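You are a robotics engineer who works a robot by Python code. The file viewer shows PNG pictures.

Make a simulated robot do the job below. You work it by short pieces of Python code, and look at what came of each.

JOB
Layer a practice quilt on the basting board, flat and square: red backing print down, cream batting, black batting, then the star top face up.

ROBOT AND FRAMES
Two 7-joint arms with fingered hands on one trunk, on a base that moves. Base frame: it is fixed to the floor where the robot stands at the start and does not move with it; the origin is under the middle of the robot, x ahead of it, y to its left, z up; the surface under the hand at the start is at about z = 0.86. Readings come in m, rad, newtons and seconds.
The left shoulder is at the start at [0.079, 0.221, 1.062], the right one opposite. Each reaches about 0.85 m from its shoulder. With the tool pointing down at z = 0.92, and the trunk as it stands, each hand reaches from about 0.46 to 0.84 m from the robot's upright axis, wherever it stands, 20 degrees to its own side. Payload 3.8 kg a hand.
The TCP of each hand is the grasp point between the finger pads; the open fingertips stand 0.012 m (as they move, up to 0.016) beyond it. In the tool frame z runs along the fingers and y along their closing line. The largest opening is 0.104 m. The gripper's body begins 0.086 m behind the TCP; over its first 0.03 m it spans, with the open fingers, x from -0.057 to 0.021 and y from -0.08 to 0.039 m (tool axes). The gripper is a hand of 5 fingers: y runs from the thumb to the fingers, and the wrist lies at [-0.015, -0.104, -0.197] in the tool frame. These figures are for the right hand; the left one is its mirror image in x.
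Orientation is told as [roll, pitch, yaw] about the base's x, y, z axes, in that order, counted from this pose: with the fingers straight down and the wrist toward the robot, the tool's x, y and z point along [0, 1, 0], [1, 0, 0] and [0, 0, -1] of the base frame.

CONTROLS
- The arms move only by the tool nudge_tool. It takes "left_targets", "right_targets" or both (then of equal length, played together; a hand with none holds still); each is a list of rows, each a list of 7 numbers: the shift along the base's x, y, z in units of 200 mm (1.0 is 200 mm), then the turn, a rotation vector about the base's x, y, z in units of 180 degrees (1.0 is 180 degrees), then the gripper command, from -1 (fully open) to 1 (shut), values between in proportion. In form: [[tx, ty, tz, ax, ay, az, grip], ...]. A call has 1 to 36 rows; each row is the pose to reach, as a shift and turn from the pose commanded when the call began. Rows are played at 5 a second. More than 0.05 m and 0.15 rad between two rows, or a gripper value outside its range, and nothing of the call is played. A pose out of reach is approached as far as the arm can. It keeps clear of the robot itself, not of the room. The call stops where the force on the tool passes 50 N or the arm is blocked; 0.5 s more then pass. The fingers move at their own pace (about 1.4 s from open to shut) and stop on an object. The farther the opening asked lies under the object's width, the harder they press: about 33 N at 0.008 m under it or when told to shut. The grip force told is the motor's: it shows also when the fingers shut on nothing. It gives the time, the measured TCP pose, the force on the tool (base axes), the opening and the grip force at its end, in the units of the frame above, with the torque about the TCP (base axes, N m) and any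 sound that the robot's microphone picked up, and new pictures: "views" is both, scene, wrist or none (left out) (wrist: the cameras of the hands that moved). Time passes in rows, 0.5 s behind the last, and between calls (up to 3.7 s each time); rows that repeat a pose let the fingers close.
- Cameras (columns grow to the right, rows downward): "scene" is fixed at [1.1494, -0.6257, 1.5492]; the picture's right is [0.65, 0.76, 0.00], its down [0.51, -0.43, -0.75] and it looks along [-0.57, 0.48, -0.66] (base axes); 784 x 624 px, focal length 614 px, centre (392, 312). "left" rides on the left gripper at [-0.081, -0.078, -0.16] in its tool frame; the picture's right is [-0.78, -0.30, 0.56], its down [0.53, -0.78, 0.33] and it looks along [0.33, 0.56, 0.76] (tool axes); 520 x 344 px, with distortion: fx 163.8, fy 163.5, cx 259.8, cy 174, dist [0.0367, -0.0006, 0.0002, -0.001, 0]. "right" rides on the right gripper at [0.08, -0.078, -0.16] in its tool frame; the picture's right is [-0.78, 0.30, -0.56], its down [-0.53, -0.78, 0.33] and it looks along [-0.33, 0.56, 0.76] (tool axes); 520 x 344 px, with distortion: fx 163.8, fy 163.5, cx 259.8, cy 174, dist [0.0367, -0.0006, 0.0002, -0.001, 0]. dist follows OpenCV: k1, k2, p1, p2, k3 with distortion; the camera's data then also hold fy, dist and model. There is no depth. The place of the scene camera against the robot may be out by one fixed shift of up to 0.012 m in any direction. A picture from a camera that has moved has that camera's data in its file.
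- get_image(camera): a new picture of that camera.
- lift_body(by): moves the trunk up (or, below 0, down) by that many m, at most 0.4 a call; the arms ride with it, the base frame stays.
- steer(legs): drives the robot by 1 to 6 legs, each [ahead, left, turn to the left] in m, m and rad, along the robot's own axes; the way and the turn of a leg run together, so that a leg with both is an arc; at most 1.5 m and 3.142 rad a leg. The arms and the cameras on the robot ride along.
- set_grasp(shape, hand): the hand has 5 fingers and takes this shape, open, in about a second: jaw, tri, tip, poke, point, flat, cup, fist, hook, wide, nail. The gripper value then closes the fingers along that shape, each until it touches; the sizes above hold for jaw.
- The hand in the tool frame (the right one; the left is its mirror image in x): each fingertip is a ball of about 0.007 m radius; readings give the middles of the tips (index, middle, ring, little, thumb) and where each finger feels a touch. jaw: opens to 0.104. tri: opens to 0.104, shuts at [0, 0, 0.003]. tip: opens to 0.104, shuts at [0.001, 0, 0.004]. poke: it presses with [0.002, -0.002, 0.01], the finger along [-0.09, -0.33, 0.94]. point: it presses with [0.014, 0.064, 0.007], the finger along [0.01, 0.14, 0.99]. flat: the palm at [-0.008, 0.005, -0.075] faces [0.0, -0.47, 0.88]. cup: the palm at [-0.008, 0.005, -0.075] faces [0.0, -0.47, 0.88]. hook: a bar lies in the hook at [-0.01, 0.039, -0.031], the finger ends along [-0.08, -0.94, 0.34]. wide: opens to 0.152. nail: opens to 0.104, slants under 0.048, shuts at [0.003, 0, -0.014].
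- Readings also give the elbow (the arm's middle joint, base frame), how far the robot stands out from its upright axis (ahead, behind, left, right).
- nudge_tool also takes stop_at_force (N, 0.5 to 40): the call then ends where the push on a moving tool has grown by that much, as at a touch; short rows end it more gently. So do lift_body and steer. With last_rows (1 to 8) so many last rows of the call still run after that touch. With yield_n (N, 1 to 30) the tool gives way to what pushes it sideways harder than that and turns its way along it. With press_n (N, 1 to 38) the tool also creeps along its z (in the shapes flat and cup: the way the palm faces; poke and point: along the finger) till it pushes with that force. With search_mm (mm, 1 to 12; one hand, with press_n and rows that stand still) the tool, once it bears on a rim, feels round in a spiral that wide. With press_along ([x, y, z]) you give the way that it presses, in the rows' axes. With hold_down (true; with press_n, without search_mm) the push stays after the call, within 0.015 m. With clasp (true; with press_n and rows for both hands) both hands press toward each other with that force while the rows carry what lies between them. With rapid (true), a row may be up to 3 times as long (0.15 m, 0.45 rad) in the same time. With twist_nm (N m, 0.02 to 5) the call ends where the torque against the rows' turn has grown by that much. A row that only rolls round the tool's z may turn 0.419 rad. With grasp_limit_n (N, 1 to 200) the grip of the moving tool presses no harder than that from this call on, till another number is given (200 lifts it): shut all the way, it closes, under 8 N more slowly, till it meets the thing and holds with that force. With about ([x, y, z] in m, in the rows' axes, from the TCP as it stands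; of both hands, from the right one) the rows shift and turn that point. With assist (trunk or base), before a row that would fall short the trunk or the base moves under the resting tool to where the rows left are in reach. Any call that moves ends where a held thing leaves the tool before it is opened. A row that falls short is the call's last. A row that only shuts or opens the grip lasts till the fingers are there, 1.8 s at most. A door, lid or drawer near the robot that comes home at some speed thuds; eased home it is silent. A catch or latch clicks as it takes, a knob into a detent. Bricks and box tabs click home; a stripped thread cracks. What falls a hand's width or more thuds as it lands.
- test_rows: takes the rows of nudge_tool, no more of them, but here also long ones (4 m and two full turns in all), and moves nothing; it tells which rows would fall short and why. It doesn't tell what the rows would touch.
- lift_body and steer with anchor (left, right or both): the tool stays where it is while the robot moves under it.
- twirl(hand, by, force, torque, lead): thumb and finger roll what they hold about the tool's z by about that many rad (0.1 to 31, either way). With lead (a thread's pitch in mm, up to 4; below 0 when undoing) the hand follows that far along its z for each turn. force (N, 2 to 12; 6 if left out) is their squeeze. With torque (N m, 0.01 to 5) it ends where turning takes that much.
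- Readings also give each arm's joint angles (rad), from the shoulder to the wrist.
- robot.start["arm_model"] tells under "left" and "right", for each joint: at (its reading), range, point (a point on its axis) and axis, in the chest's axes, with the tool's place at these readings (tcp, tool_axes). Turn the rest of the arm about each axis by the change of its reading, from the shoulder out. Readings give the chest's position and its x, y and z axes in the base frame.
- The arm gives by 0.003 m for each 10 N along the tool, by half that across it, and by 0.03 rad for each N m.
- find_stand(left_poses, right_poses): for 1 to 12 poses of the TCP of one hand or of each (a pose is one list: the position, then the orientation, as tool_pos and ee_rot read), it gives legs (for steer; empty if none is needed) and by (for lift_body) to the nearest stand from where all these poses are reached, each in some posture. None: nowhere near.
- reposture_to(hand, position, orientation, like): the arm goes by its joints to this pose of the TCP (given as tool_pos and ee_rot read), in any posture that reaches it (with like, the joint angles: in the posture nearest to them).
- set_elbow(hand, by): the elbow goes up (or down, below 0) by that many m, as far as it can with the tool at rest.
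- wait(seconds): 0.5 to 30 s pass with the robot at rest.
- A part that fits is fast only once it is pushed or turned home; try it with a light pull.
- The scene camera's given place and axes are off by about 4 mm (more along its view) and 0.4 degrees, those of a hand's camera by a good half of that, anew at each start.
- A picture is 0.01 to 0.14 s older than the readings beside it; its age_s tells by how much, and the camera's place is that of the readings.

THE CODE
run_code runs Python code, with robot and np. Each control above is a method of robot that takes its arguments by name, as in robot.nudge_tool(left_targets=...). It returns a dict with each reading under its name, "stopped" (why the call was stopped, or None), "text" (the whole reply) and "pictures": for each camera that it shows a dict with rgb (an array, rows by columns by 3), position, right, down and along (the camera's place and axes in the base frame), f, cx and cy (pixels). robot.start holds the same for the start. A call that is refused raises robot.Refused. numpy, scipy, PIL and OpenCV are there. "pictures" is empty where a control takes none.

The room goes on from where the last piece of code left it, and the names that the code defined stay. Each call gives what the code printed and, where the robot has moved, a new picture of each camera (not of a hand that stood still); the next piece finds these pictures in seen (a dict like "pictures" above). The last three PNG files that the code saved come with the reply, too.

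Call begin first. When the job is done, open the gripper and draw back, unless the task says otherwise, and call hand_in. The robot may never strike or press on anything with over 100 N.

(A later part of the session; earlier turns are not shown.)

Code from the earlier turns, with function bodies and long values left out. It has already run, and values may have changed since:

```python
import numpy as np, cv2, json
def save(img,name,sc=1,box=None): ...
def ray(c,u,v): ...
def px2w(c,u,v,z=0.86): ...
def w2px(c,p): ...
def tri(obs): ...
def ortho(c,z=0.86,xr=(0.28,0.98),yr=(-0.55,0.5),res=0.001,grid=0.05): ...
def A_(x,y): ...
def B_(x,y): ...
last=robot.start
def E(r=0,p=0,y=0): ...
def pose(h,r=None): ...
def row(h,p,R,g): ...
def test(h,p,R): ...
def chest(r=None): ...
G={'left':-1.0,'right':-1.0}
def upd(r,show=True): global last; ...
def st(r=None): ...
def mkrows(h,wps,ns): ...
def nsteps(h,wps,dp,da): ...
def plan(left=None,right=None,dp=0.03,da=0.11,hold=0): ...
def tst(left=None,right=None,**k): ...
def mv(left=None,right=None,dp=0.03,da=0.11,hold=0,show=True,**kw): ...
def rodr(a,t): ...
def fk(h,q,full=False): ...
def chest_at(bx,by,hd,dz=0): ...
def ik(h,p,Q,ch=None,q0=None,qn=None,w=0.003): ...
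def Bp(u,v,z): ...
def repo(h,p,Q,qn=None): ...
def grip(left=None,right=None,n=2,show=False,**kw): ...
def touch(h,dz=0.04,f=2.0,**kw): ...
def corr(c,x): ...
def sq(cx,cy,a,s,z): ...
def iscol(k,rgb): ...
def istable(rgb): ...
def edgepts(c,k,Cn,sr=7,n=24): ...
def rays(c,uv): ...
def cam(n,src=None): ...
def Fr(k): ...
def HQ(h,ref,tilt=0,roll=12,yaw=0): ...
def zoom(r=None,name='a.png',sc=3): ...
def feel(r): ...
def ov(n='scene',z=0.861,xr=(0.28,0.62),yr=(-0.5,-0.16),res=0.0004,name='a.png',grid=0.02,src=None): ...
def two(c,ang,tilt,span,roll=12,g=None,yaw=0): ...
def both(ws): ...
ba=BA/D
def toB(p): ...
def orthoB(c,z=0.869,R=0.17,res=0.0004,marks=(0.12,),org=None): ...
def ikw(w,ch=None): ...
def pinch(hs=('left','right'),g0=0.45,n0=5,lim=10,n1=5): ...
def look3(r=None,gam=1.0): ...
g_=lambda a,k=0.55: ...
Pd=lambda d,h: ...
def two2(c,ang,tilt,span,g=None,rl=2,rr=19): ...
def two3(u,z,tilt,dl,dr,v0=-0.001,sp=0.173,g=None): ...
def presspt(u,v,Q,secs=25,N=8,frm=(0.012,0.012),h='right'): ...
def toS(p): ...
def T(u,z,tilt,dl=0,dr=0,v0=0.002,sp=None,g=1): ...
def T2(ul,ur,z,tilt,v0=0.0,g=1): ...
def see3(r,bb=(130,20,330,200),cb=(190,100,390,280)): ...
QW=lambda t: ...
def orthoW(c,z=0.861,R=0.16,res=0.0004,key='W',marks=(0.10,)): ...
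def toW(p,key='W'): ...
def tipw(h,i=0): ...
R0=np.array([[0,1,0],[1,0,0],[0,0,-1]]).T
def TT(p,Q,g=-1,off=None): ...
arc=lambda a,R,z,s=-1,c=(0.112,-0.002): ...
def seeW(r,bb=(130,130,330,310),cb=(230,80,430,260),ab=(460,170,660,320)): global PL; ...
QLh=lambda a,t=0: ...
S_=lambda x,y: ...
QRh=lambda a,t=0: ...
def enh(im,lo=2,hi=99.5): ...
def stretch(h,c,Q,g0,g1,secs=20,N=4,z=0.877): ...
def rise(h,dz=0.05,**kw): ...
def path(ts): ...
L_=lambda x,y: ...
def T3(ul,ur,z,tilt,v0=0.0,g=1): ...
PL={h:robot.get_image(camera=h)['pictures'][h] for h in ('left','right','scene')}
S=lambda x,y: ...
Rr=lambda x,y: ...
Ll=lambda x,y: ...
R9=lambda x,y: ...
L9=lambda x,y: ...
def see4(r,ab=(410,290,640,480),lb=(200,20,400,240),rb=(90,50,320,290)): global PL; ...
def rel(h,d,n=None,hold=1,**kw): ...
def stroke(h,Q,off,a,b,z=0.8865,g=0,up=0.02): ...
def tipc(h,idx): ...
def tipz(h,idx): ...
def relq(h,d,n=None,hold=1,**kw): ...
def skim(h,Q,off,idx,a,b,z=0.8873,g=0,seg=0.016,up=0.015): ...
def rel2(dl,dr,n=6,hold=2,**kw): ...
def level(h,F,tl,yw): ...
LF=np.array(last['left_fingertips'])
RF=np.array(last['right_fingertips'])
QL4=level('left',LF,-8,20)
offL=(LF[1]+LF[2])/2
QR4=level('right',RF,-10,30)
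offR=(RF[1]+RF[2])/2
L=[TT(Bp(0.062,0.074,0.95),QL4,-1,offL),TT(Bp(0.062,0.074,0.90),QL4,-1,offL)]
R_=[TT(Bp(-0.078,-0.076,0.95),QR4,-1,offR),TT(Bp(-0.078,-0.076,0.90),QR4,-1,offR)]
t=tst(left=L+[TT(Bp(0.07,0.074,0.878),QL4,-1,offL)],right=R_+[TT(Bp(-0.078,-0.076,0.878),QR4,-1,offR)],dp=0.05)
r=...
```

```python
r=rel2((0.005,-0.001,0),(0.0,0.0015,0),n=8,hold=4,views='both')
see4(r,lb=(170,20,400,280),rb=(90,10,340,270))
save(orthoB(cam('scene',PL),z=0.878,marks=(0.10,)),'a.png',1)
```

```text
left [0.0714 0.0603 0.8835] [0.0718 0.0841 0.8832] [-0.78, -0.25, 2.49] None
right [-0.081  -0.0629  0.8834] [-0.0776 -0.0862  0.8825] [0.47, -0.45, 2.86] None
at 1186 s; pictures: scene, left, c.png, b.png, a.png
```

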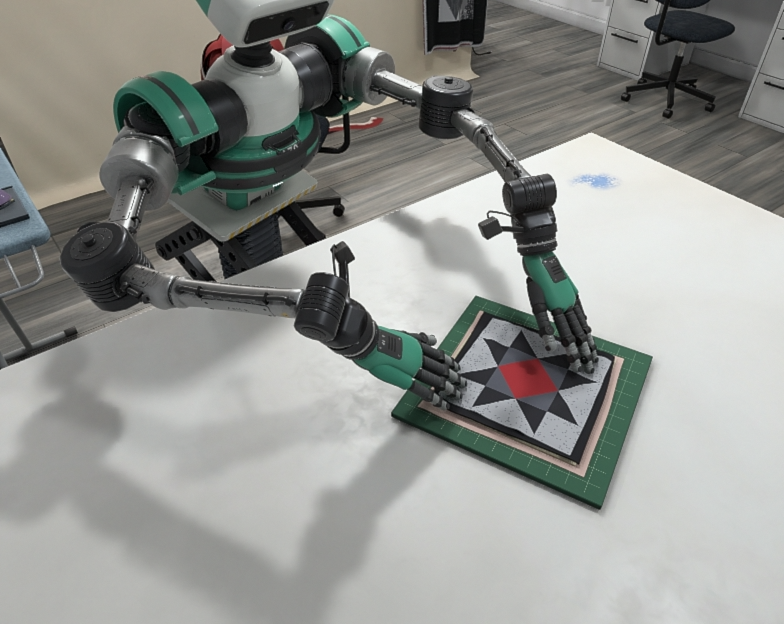

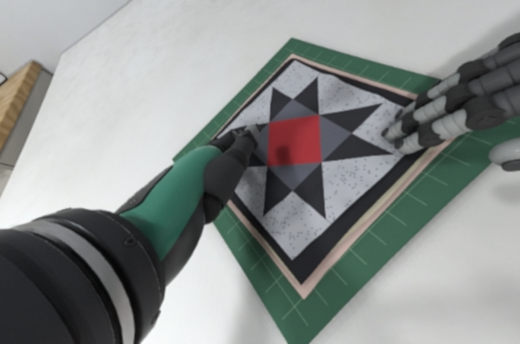

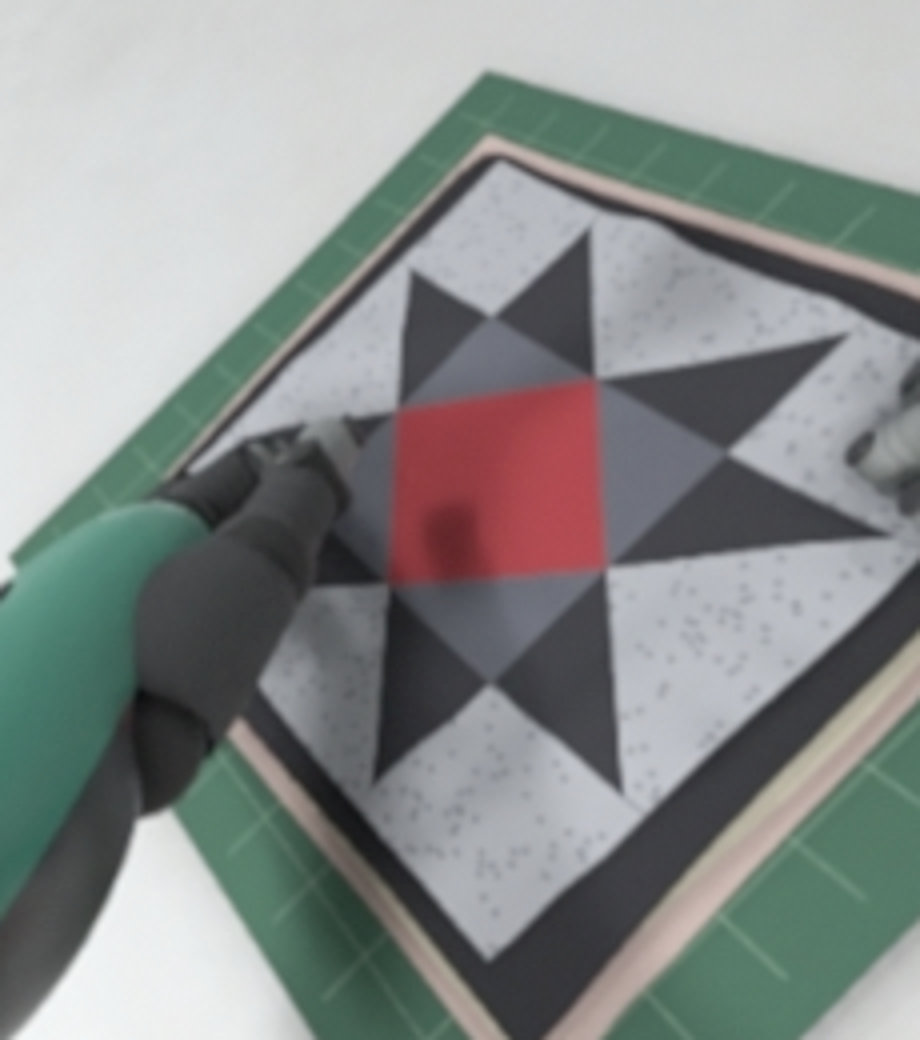

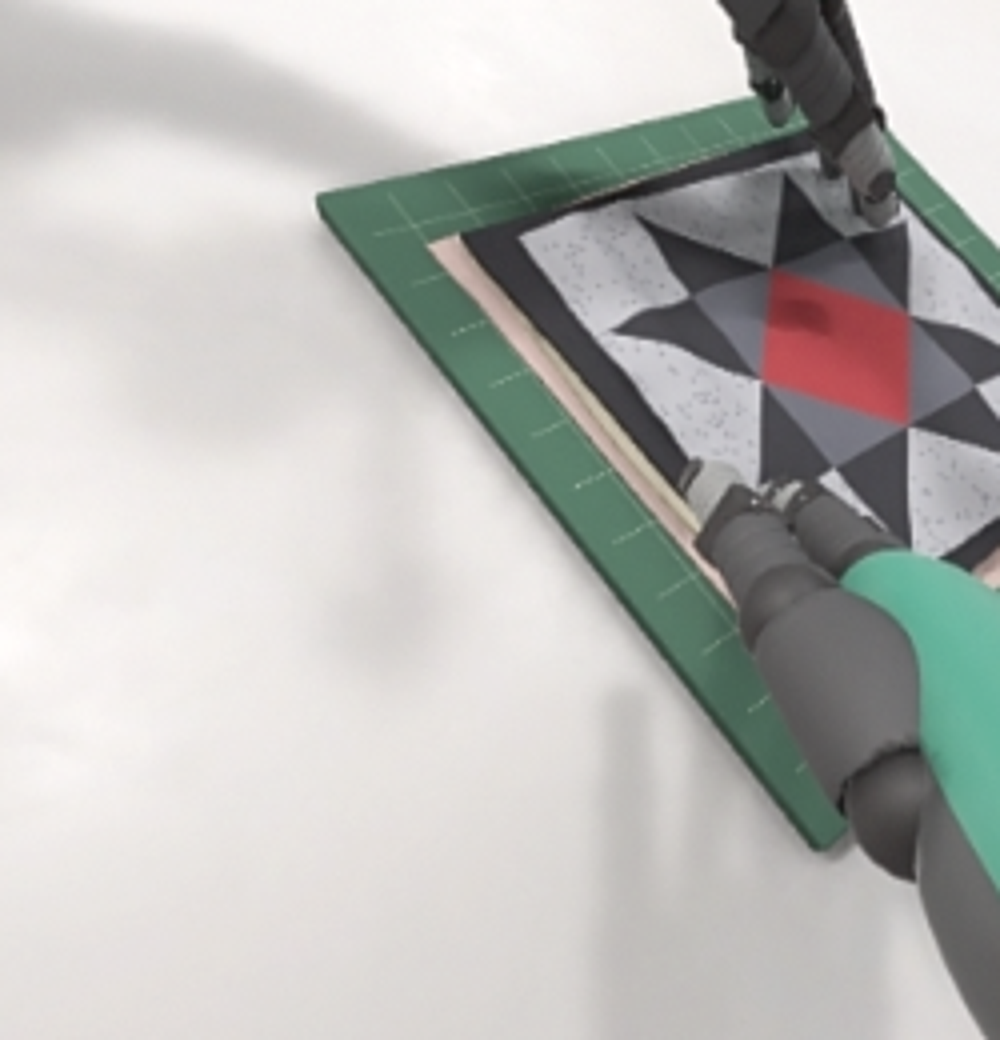

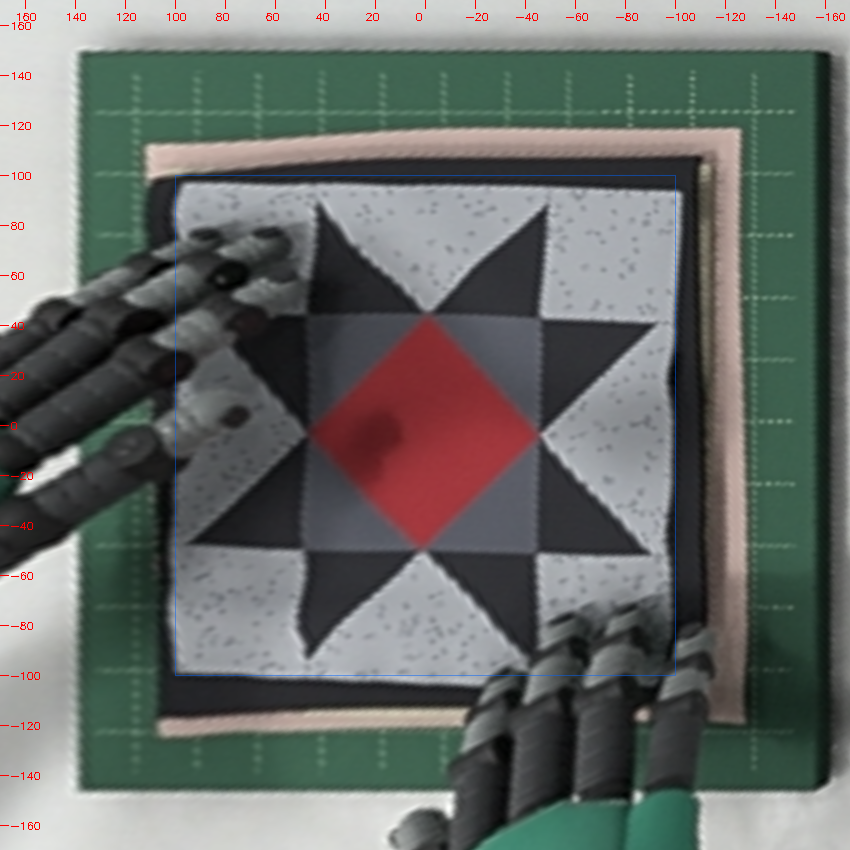

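```python
r=upd(robot.wait(seconds=10),False)
r=rel2((0,0,0.014),(0,0,0.014),n=8,hold=0)
r=rel2((0,0,0.04),(0,0,0.04),n=3,hold=0)
r=rel2((-0.18,0.05,0.02),(-0.05,-0.04,0.025),n=8,hold=2,views='both')
see4(r,lb=(160,0,380,220),rb=(160,10,370,220))
save(orthoB(cam('scene',PL),z=0.878,marks=(0.10,)),'a.png',1)
```

```text
left [0.0713 0.062  0.8941] [0.0716 0.0847 0.8952] None None
right [-0.0816 -0.0619  0.896 ] [-0.0776 -0.0842  0.8953] None None
left [0.0715 0.0612 0.9339] [0.0718 0.0839 0.935 ] None None
right [-0.0824 -0.0624  0.9355] [-0.0784 -0.0846  0.9348] None None
left [-0.1083  0.1097  0.9554] [-0.108   0.1324  0.9565] [-0.53, -0.26, 0.29] None
right [-0.1307 -0.1028  0.9597] [-0.1267 -0.125   0.959 ] [-0.01, 0.07, -0.4] None
at 1201 s; pictures: scene, right, left, c.png, b.png, a.png
```

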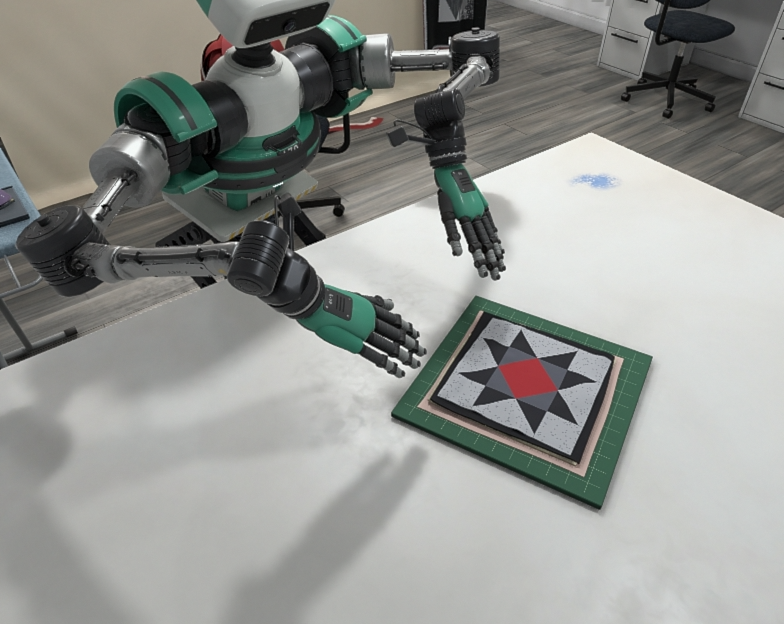

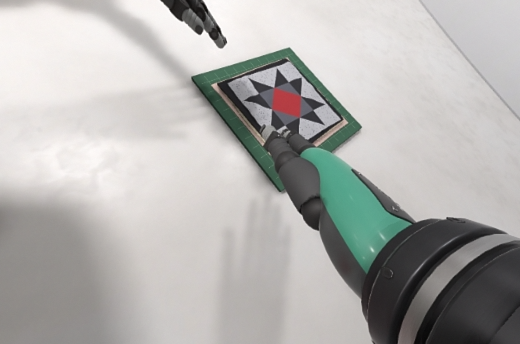

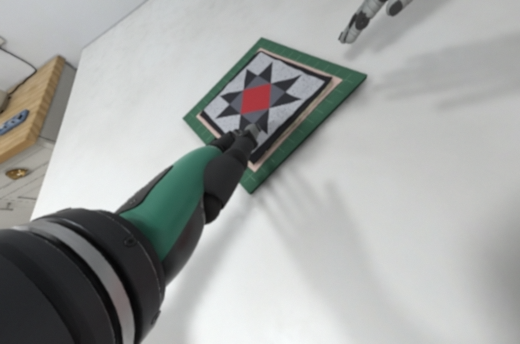

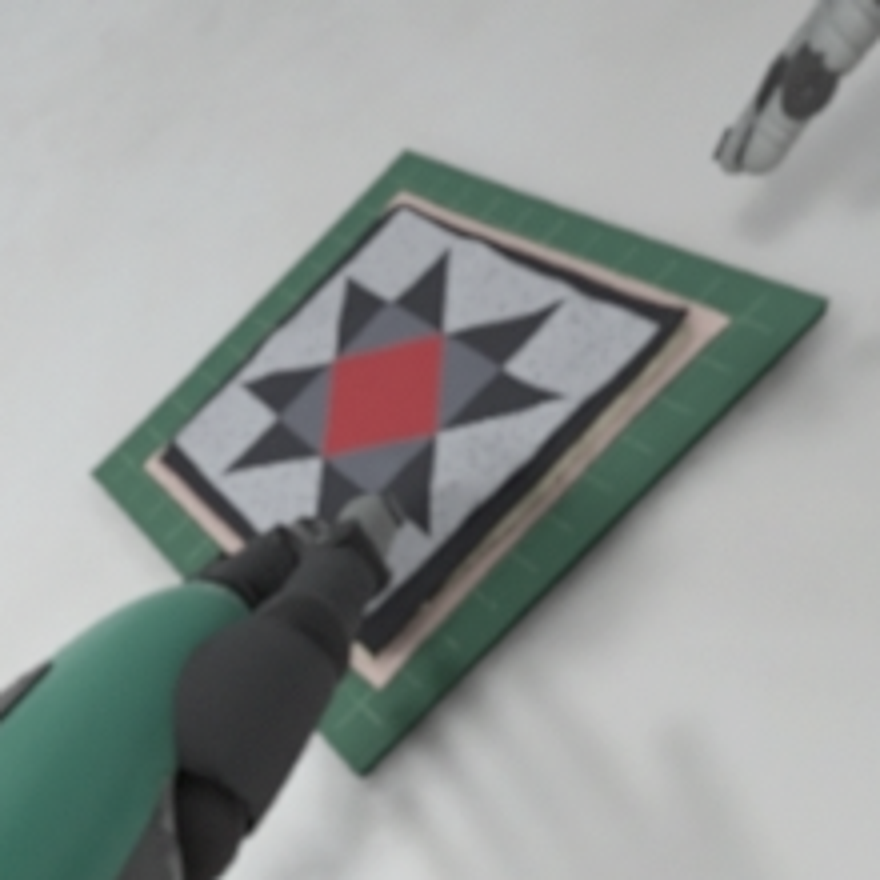

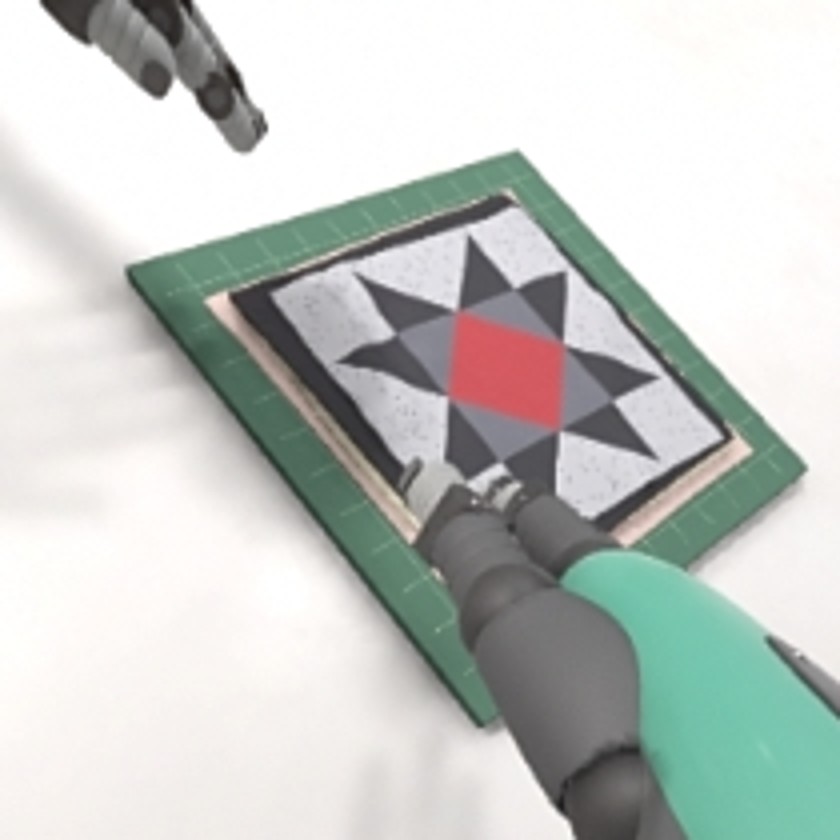

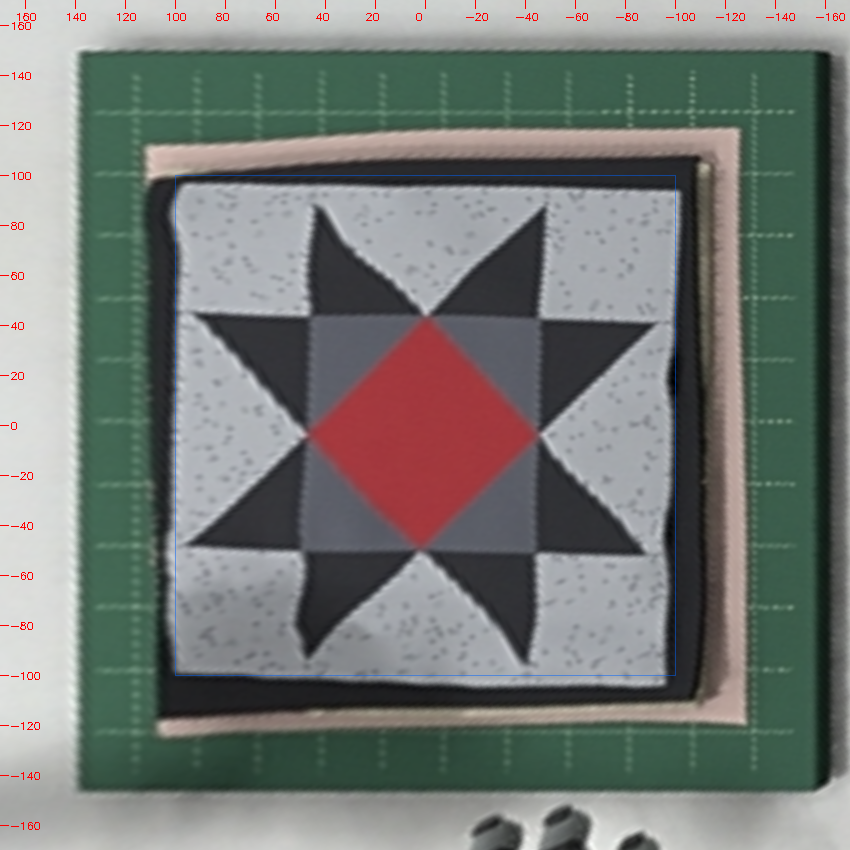

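```python
r=upd(robot.set_grasp(shape='tri',hand='right'),False);G['right']=-1
r=upd(robot.set_grasp(shape='tri',hand='left'),False);G['left']=-1
r=grip(left=1,right=1,n=3)
QRl=HQ('right',ba,42,0,5);QLl=HQ('left',ba,42,0,5)
R_=[(Bp(-0.06,-0.17,0.97),QRl,1),(Bp(-0.03,-0.17,0.915),QRl,1)]
L=[(Bp(-0.06,0.17,0.97),QLl,1),(Bp(-0.03,0.17,0.915),QLl,1)]
t=tst(left=L,right=R_,dp=0.05);print(t[:600])
for h,Q in (('right',QRl),('left',QLl)):
    s=1 if h=='right' else -1
    print(h,'cam',Q.apply(R0@np.array([s*0.08,-0.078,-0.16])),'wrist',Q.apply(R0@np.array([-s*0.015,-0.104,-0.197])))
print({k:v for k,v in last.items() if 'elbow' in k})
```

```text
every row is in reach
right cam [-0.1847  0.0091  0.0622] wrist [-0.1865 -0.0949  0.0779]
left cam [-0.134  -0.1275  0.0622] wrist [-0.2032 -0.0499  0.0779]
{'left_elbow': [0.3179, 0.3111, 1.1239], 'right_elbow': [0.3777, -0.5171, 1.069]}
at 1209 s; pictures: scene, right
```

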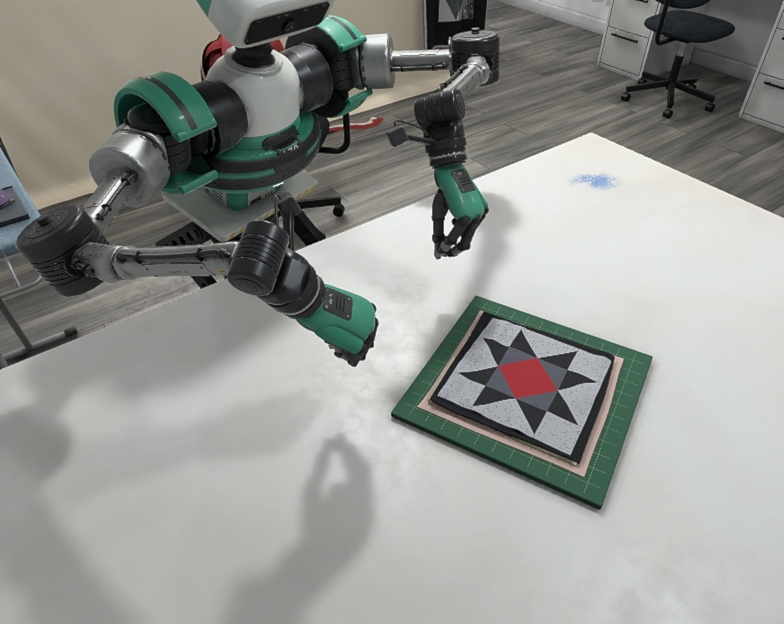

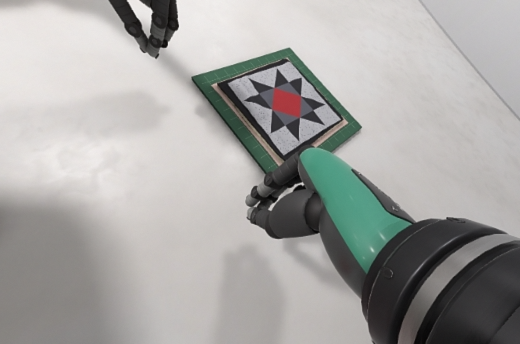

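```python
r=mv(left=L,right=R_,dp=0.025,hold=3,show=True,views='both')
PL=dict(r['pictures'])
save(g_(PL['right']['rgb'],0.8),'b.png',5,(110,90,320,300));save(g_(PL['left']['rgb'],0.8),'c.png',5,(200,90,410,300))
```

```text
t 1212.4 stopped: None
   left [0.7377 0.0807 0.9126] [  3.9 -41.6  14. ] F [-0.5, 0.2, 0.4] w 0.0 gf 9.3 q [ 1.83  0.4  -1.9   1.64  0.14 -1.26  1.78]
   right [ 0.8532 -0.2378  0.9132] [ -4.7 -41.7  27.2] F [0.2, -0.8, -0.1] w 0.0 gf 8.7 q [ 1.15  1.01 -0.98  1.5   0.51 -0.28  0.7 ]
at 1212 s; pictures: scene, right, left, b.png, c.png
```

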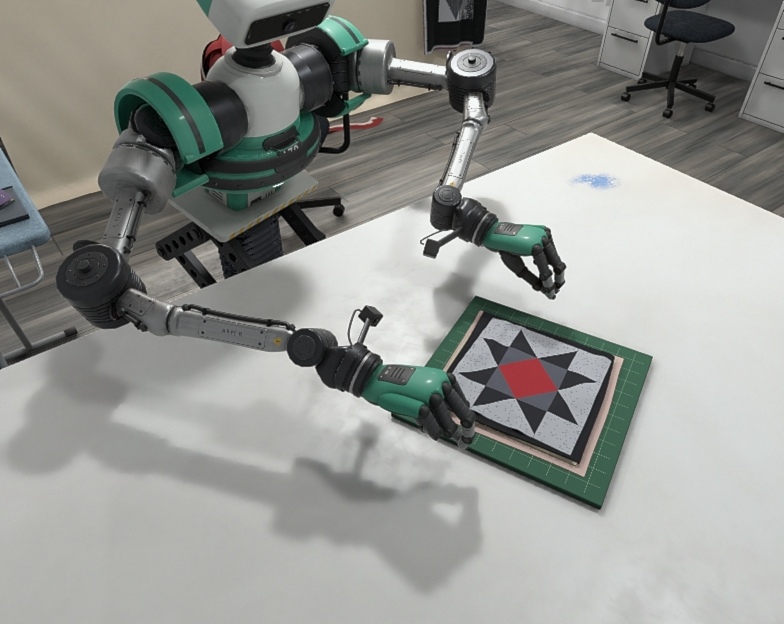

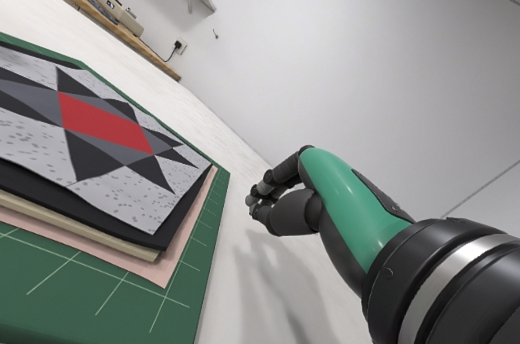

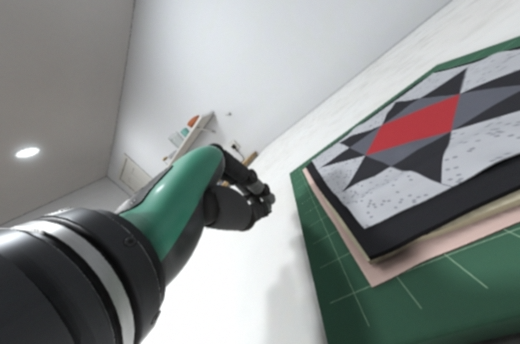

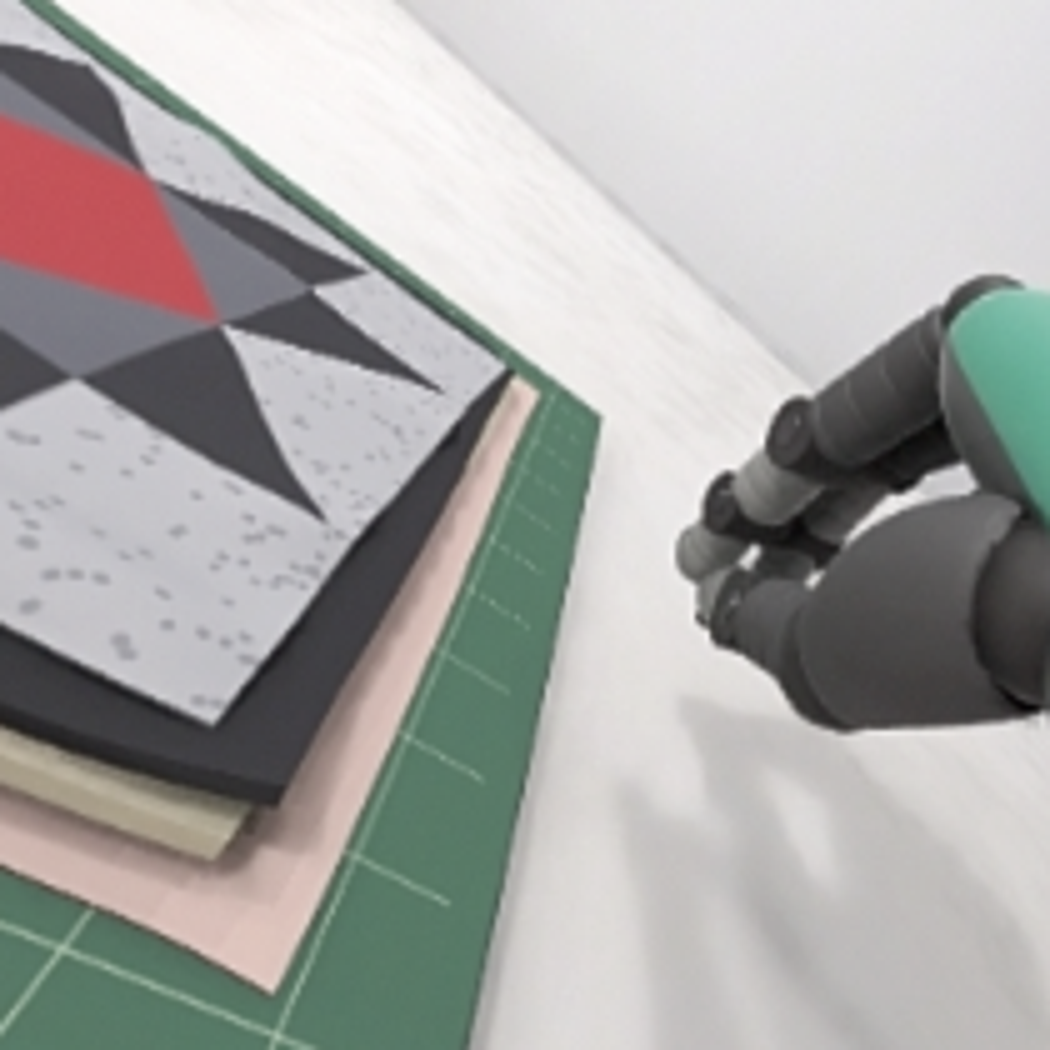

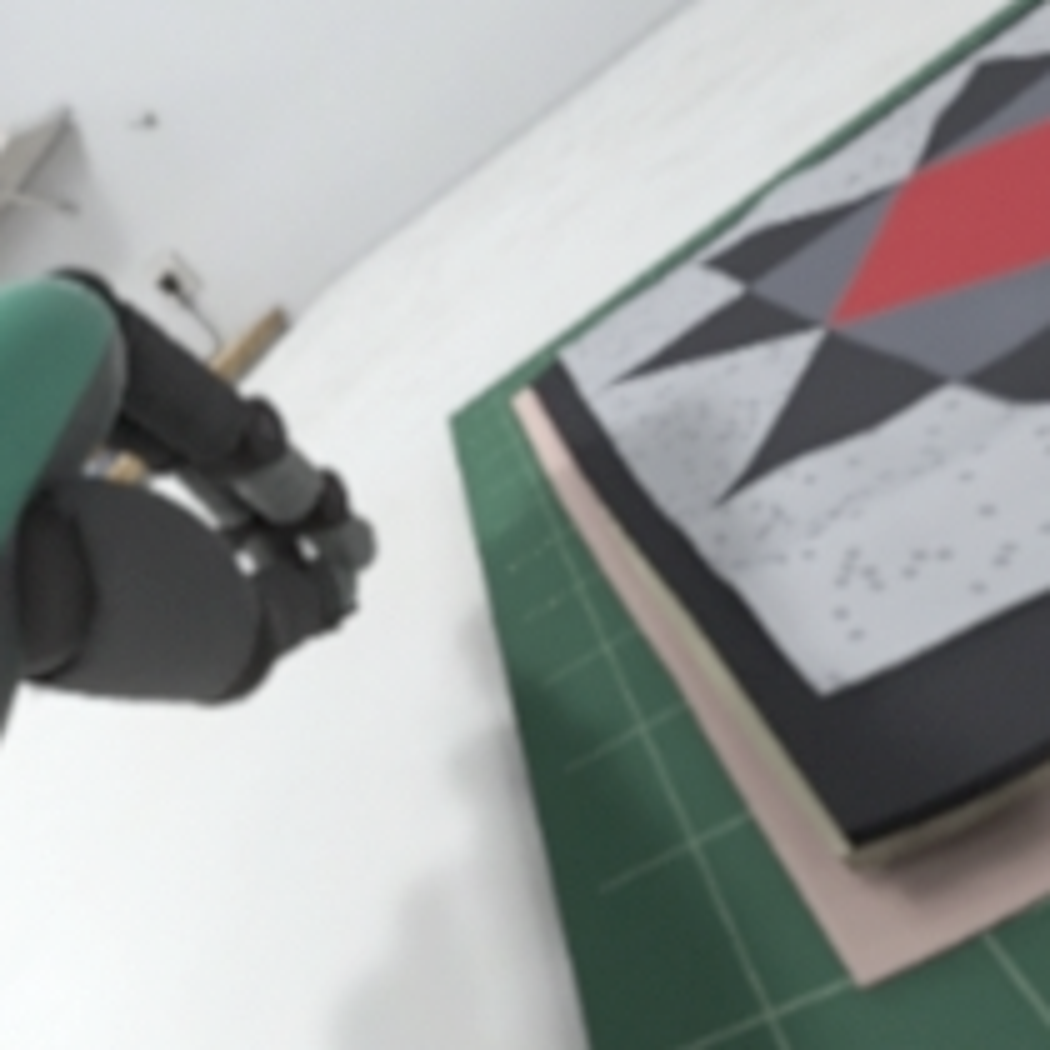

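```python
save(g_(PL['right']['rgb'],0.7),'b.png',4,(0,30,260,310));save(g_(PL['left']['rgb'],0.7),'c.png',4,(270,30,520,310))
save(g_(PL['scene']['rgb'],0.7),'a.png',10,(455,295,555,365))
```

```text
at 1212 s; pictures: b.png, c.png, a.png
```

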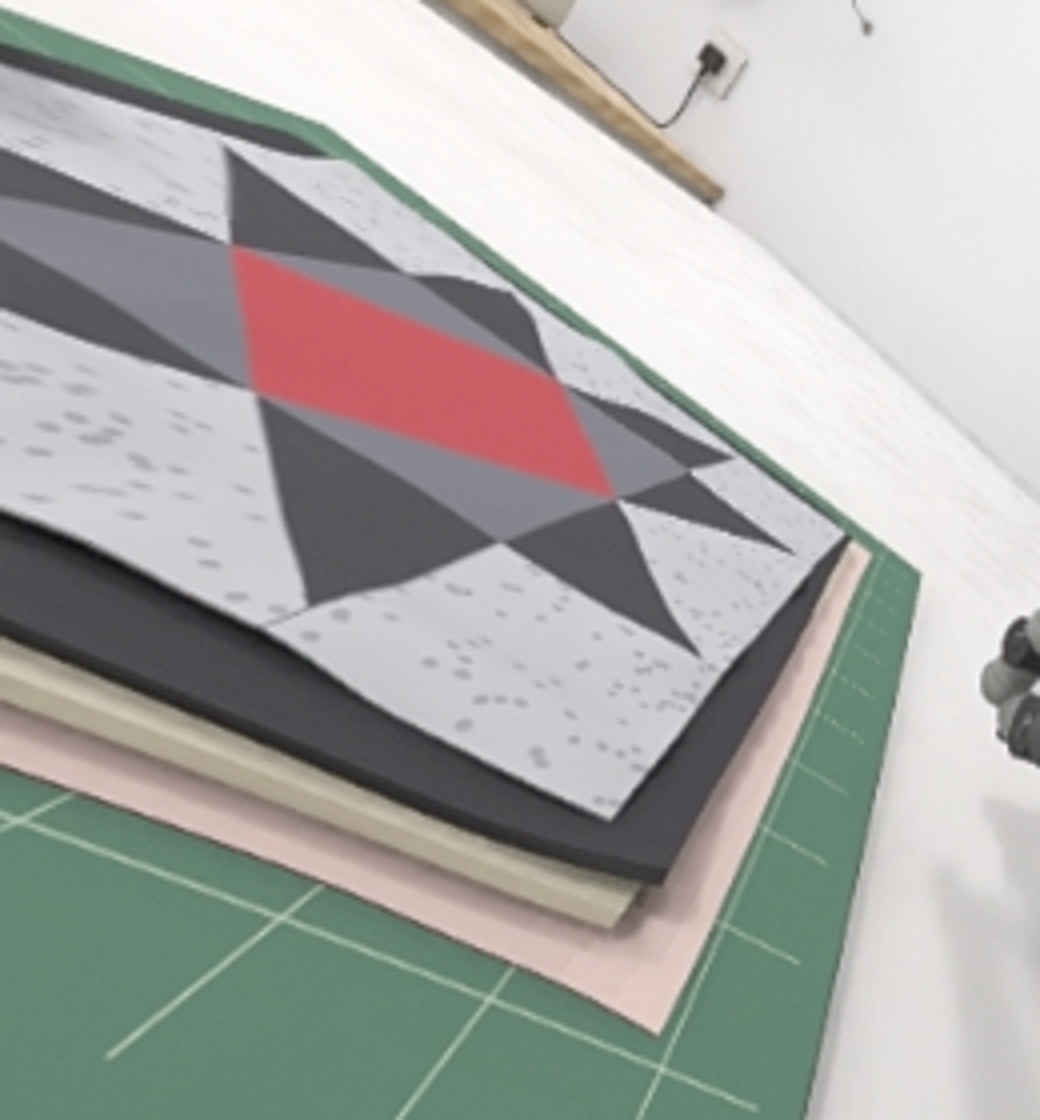

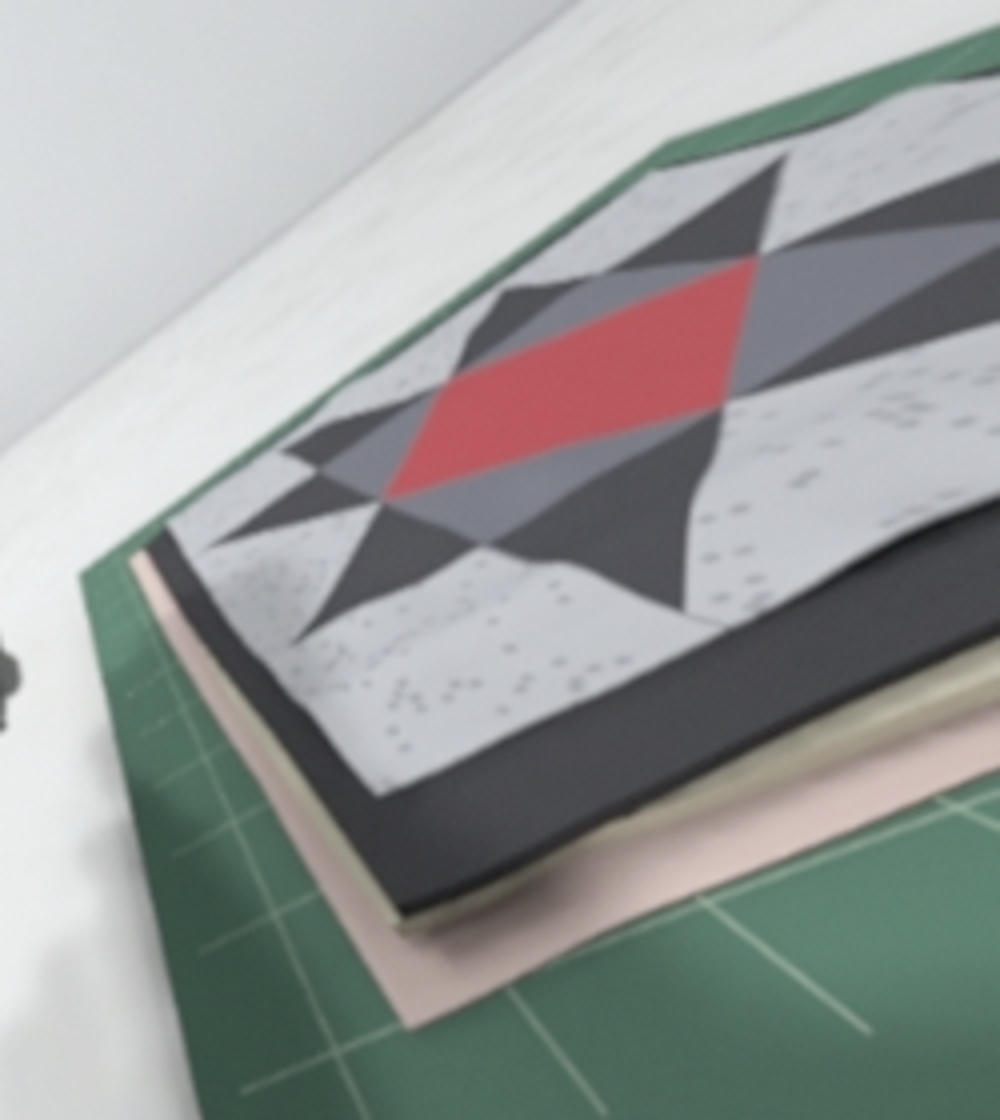

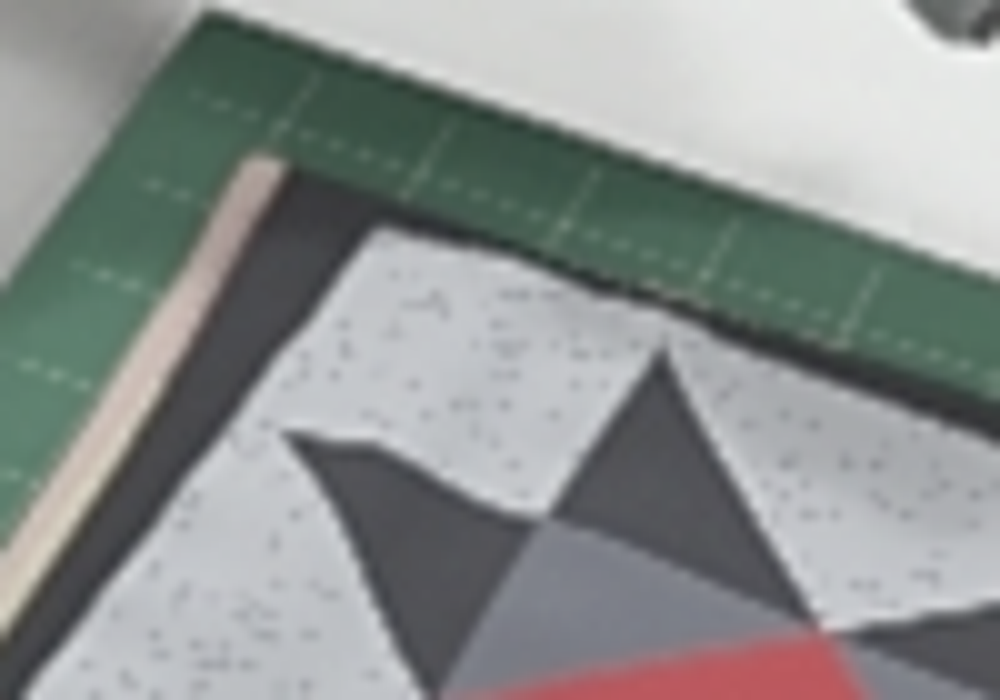

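```python
cs,cr,cl=cam('scene',PL),cam('right',PL),cam('left',PL)
S=lambda x,y:(cs,455+x/10-0.5,295+y/10-0.5)
Ll=lambda x,y:(cl,270+x/4-0.5,30+y/4-0.5)
Rr=lambda x,y:(cr,x/4-0.5,30+y/4-0.5)
for n,o in (('blackNL',[S(290,170),Ll(402,908)]),('starNL',[S(378,226),Ll(380,796)]),('redNL',[S(250,153),Ll(412,1030)]),('ridge',[S(378,443),Ll(570,562)]),('pt',[S(283,432),Ll(684,610)]),('sq',[S(548,518),Ll(485,546)]),('ptL',[S(662,347),Ll(297,643)]),('redL',[S(820,632),Ll(384,500),Rr(233,245)]),('starFL',[Ll(167,522),Rr(345,160)]),('starFR',[Ll(652,170),Rr(838,530)]),('farbump',[Ll(350,380),Rr(608,345)]),('redN',[Ll(724,405),Rr(256,392)])):
    p,e=tri(o);print(n,np.round(toB(p),4),np.round(e,4))
```

```text
blackNL [-0.1168  0.105   0.879 ] [0.0001 0.0001]
starNL [-0.0982  0.0974  0.8808] [0.0001 0.0001]
redNL [-0.127   0.1139  0.8716] [0.0001 0.0001]
ridge [-0.0766  0.046   0.8854] [0.0011 0.0011]
pt [-0.0925  0.0446  0.8807] [0.0001 0.0001]
sq [-0.0492  0.0472  0.8804] [0.0001 0.0001]
ptL [-0.0469  0.0903  0.8829] [0.0001 0.0001]
redL [-0.0042  0.0461  0.8796] [0.0005 0.001  0.0007]
starFL [0.0828 0.096  0.8844] [0.0009 0.0009]
starFR [ 0.0869 -0.0984  0.8821] [0.0019 0.0019]
farbump [0.0848 0.009  0.8867] [0.0009 0.0009]
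redN [-0.0496  0.0011  0.8793] [0.0009 0.0009]
at 1212 s; pictures: none, as the robot has not moved
```

```python
QL5=HQ('left',ba,0,2,25);QR5=HQ('right',ba,0,2,25)
r=mv(left=[(Bp(-0.08,0.17,0.98),QLl,1),(Bp(-0.17,0.15,0.98),QL5,1)],right=[(Bp(-0.08,-0.17,0.98),QRl,1),(Bp(-0.15,-0.15,0.98),QR5,1)],dp=0.025,hold=1,show=False)
for h in ('left','right'):
    r=upd(robot.set_grasp(shape='flat',hand=h),False);G[h]=-1
def press2(pl,pr,yl=25,yr=25,N=3.2,secs=30,tl=-10):
    LF=np.array(last['left_fingertips']);RF=np.array(last['right_fingertips'])
    QL=level('left',LF,tl,yl);oL=(LF[1]+LF[2])/2
    QR=level('right',RF,tl,yr);oR=(RF[1]+RF[2])/2
    L=[TT(Bp(*pl,0.95),QL,-1,oL),TT(Bp(*pl,0.90),QL,-1,oL)]
    R_=[TT(Bp(*pr,0.95),QR,-1,oR),TT(Bp(*pr,0.90),QR,-1,oR)]
    t=tst(left=L+[TT(Bp(*pl,0.878),QL,-1,oL)],right=R_+[TT(Bp(*pr,0.878),QR,-1,oR)],dp=0.05)
    if 'every row' not in t: print(t[:500]);return None
    r=mv(left=L,right=R_,dp=0.02,hold=2,show=False)
    cl_,cr_=tipc('left',(1,2)),tipc('right',(1,2))
    r=rel2((pl[0]-cl_[0],pl[1]-cl_[1],0.892-tipz('left',(1,2))),(pr[0]-cr_[0],pr[1]-cr_[1],0.892-tipz('right',(1,2))))
    r=rel2((-0.0005,0,0.882-tipz('left',(1,2))),(-0.0005,0,0.882-tipz('right',(1,2))),hold=5)
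    for k in range(5):
        dl=-0.0013 if r['left_mean force'][2]<N-0.4 else 0;dr=-0.0013 if r['right_mean force'][2]<N-0.4 else 0
        if dl==0 and dr==0: break
        r=rel2((0,0,dl),(0,0,dr),n=1,hold=6)
    r=upd(robot.wait(seconds=secs),False);print(r['left_mean force'],r['right_mean force'])
    r=rel2((0,0,0.015),(0,0,0.015),n=8,hold=0)
    r=rel2((0,0,0.045),(0,0,0.045),n=3,hold=0)
    cl_,cr_=tipc('left',(1,2)),tipc('right',(1,2))
    r=rel2((-0.11-cl_[0],0.12-cl_[1],0.01),(-0.13-cr_[0],-0.115-cr_[1],0.015),n=9,hold=2,views='both')
    return r
r=press2((-0.076,0.042),(0.017,-0.078))
if r:
    see4(r,lb=(160,0,380,220),rb=(160,10,370,220))
    save(orthoB(cam('scene',PL),z=0.878,marks=(0.10,)),'a.png',1)
```

```text
left [-0.0762  0.0293  0.8923] [-0.0743  0.0527  0.8928] [0.42, 0.28, 0.11] None
right [ 0.0172 -0.0669  0.8906] [ 0.0185 -0.0893  0.895 ] [0.1, -0.48, 0.13] None
left [-0.0778  0.0295  0.8835] [-0.0755  0.0525  0.8843] [0.15, -0.42, 1.7] None
right [ 0.0166 -0.0645  0.8827] [ 0.0171 -0.0884  0.8875] [-0.73, -0.15, 1.28] None
left [-0.0763  0.0298  0.8828] [-0.0737  0.0533  0.8812] [0.29, -0.43, 3.13] None
right [ 0.0154 -0.065   0.8822] [ 0.0171 -0.0885  0.8872] [0.2, -0.17, 1.38] None
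left [-0.0765  0.0281  0.8815] [-0.0738  0.0534  0.8813] [0.19, -0.36, 2.82] None
right [ 0.0151 -0.0663  0.8822] [ 0.0169 -0.0887  0.887 ] [-0.29, -0.6, 2.58] None
left [-0.0761  0.0287  0.883 ] [-0.074   0.0534  0.8805] [-0.22, 0.0, 2.98] None
right [ 0.0176 -0.0659  0.8816] [ 0.0193 -0.0883  0.8865] [-0.19, -0.73, 3.48] None
[0.03, 0.14, 3.2] [0.22, 0.03, 3.37]
left [-0.0775  0.0294  0.8958] [-0.0797  0.0535  0.8917] None None
right [ 0.0149 -0.0651  0.895 ] [ 0.0167 -0.0885  0.8993] None None
left [-0.076   0.0283  0.9417] [-0.0781  0.0524  0.9376] None None
right [ 0.0158 -0.0657  0.9396] [ 0.0176 -0.0891  0.9439] None None
left [-0.1097  0.1084  0.9494] [-0.1119  0.1325  0.9453] [-0.23, 0.24, -0.26] None
right [-0.1316 -0.1032  0.9557] [-0.1298 -0.1266  0.96  ] [-0.54, -0.15, -0.01] None
at 1265 s; pictures: scene, right, left, c.png, b.png, a.png
```

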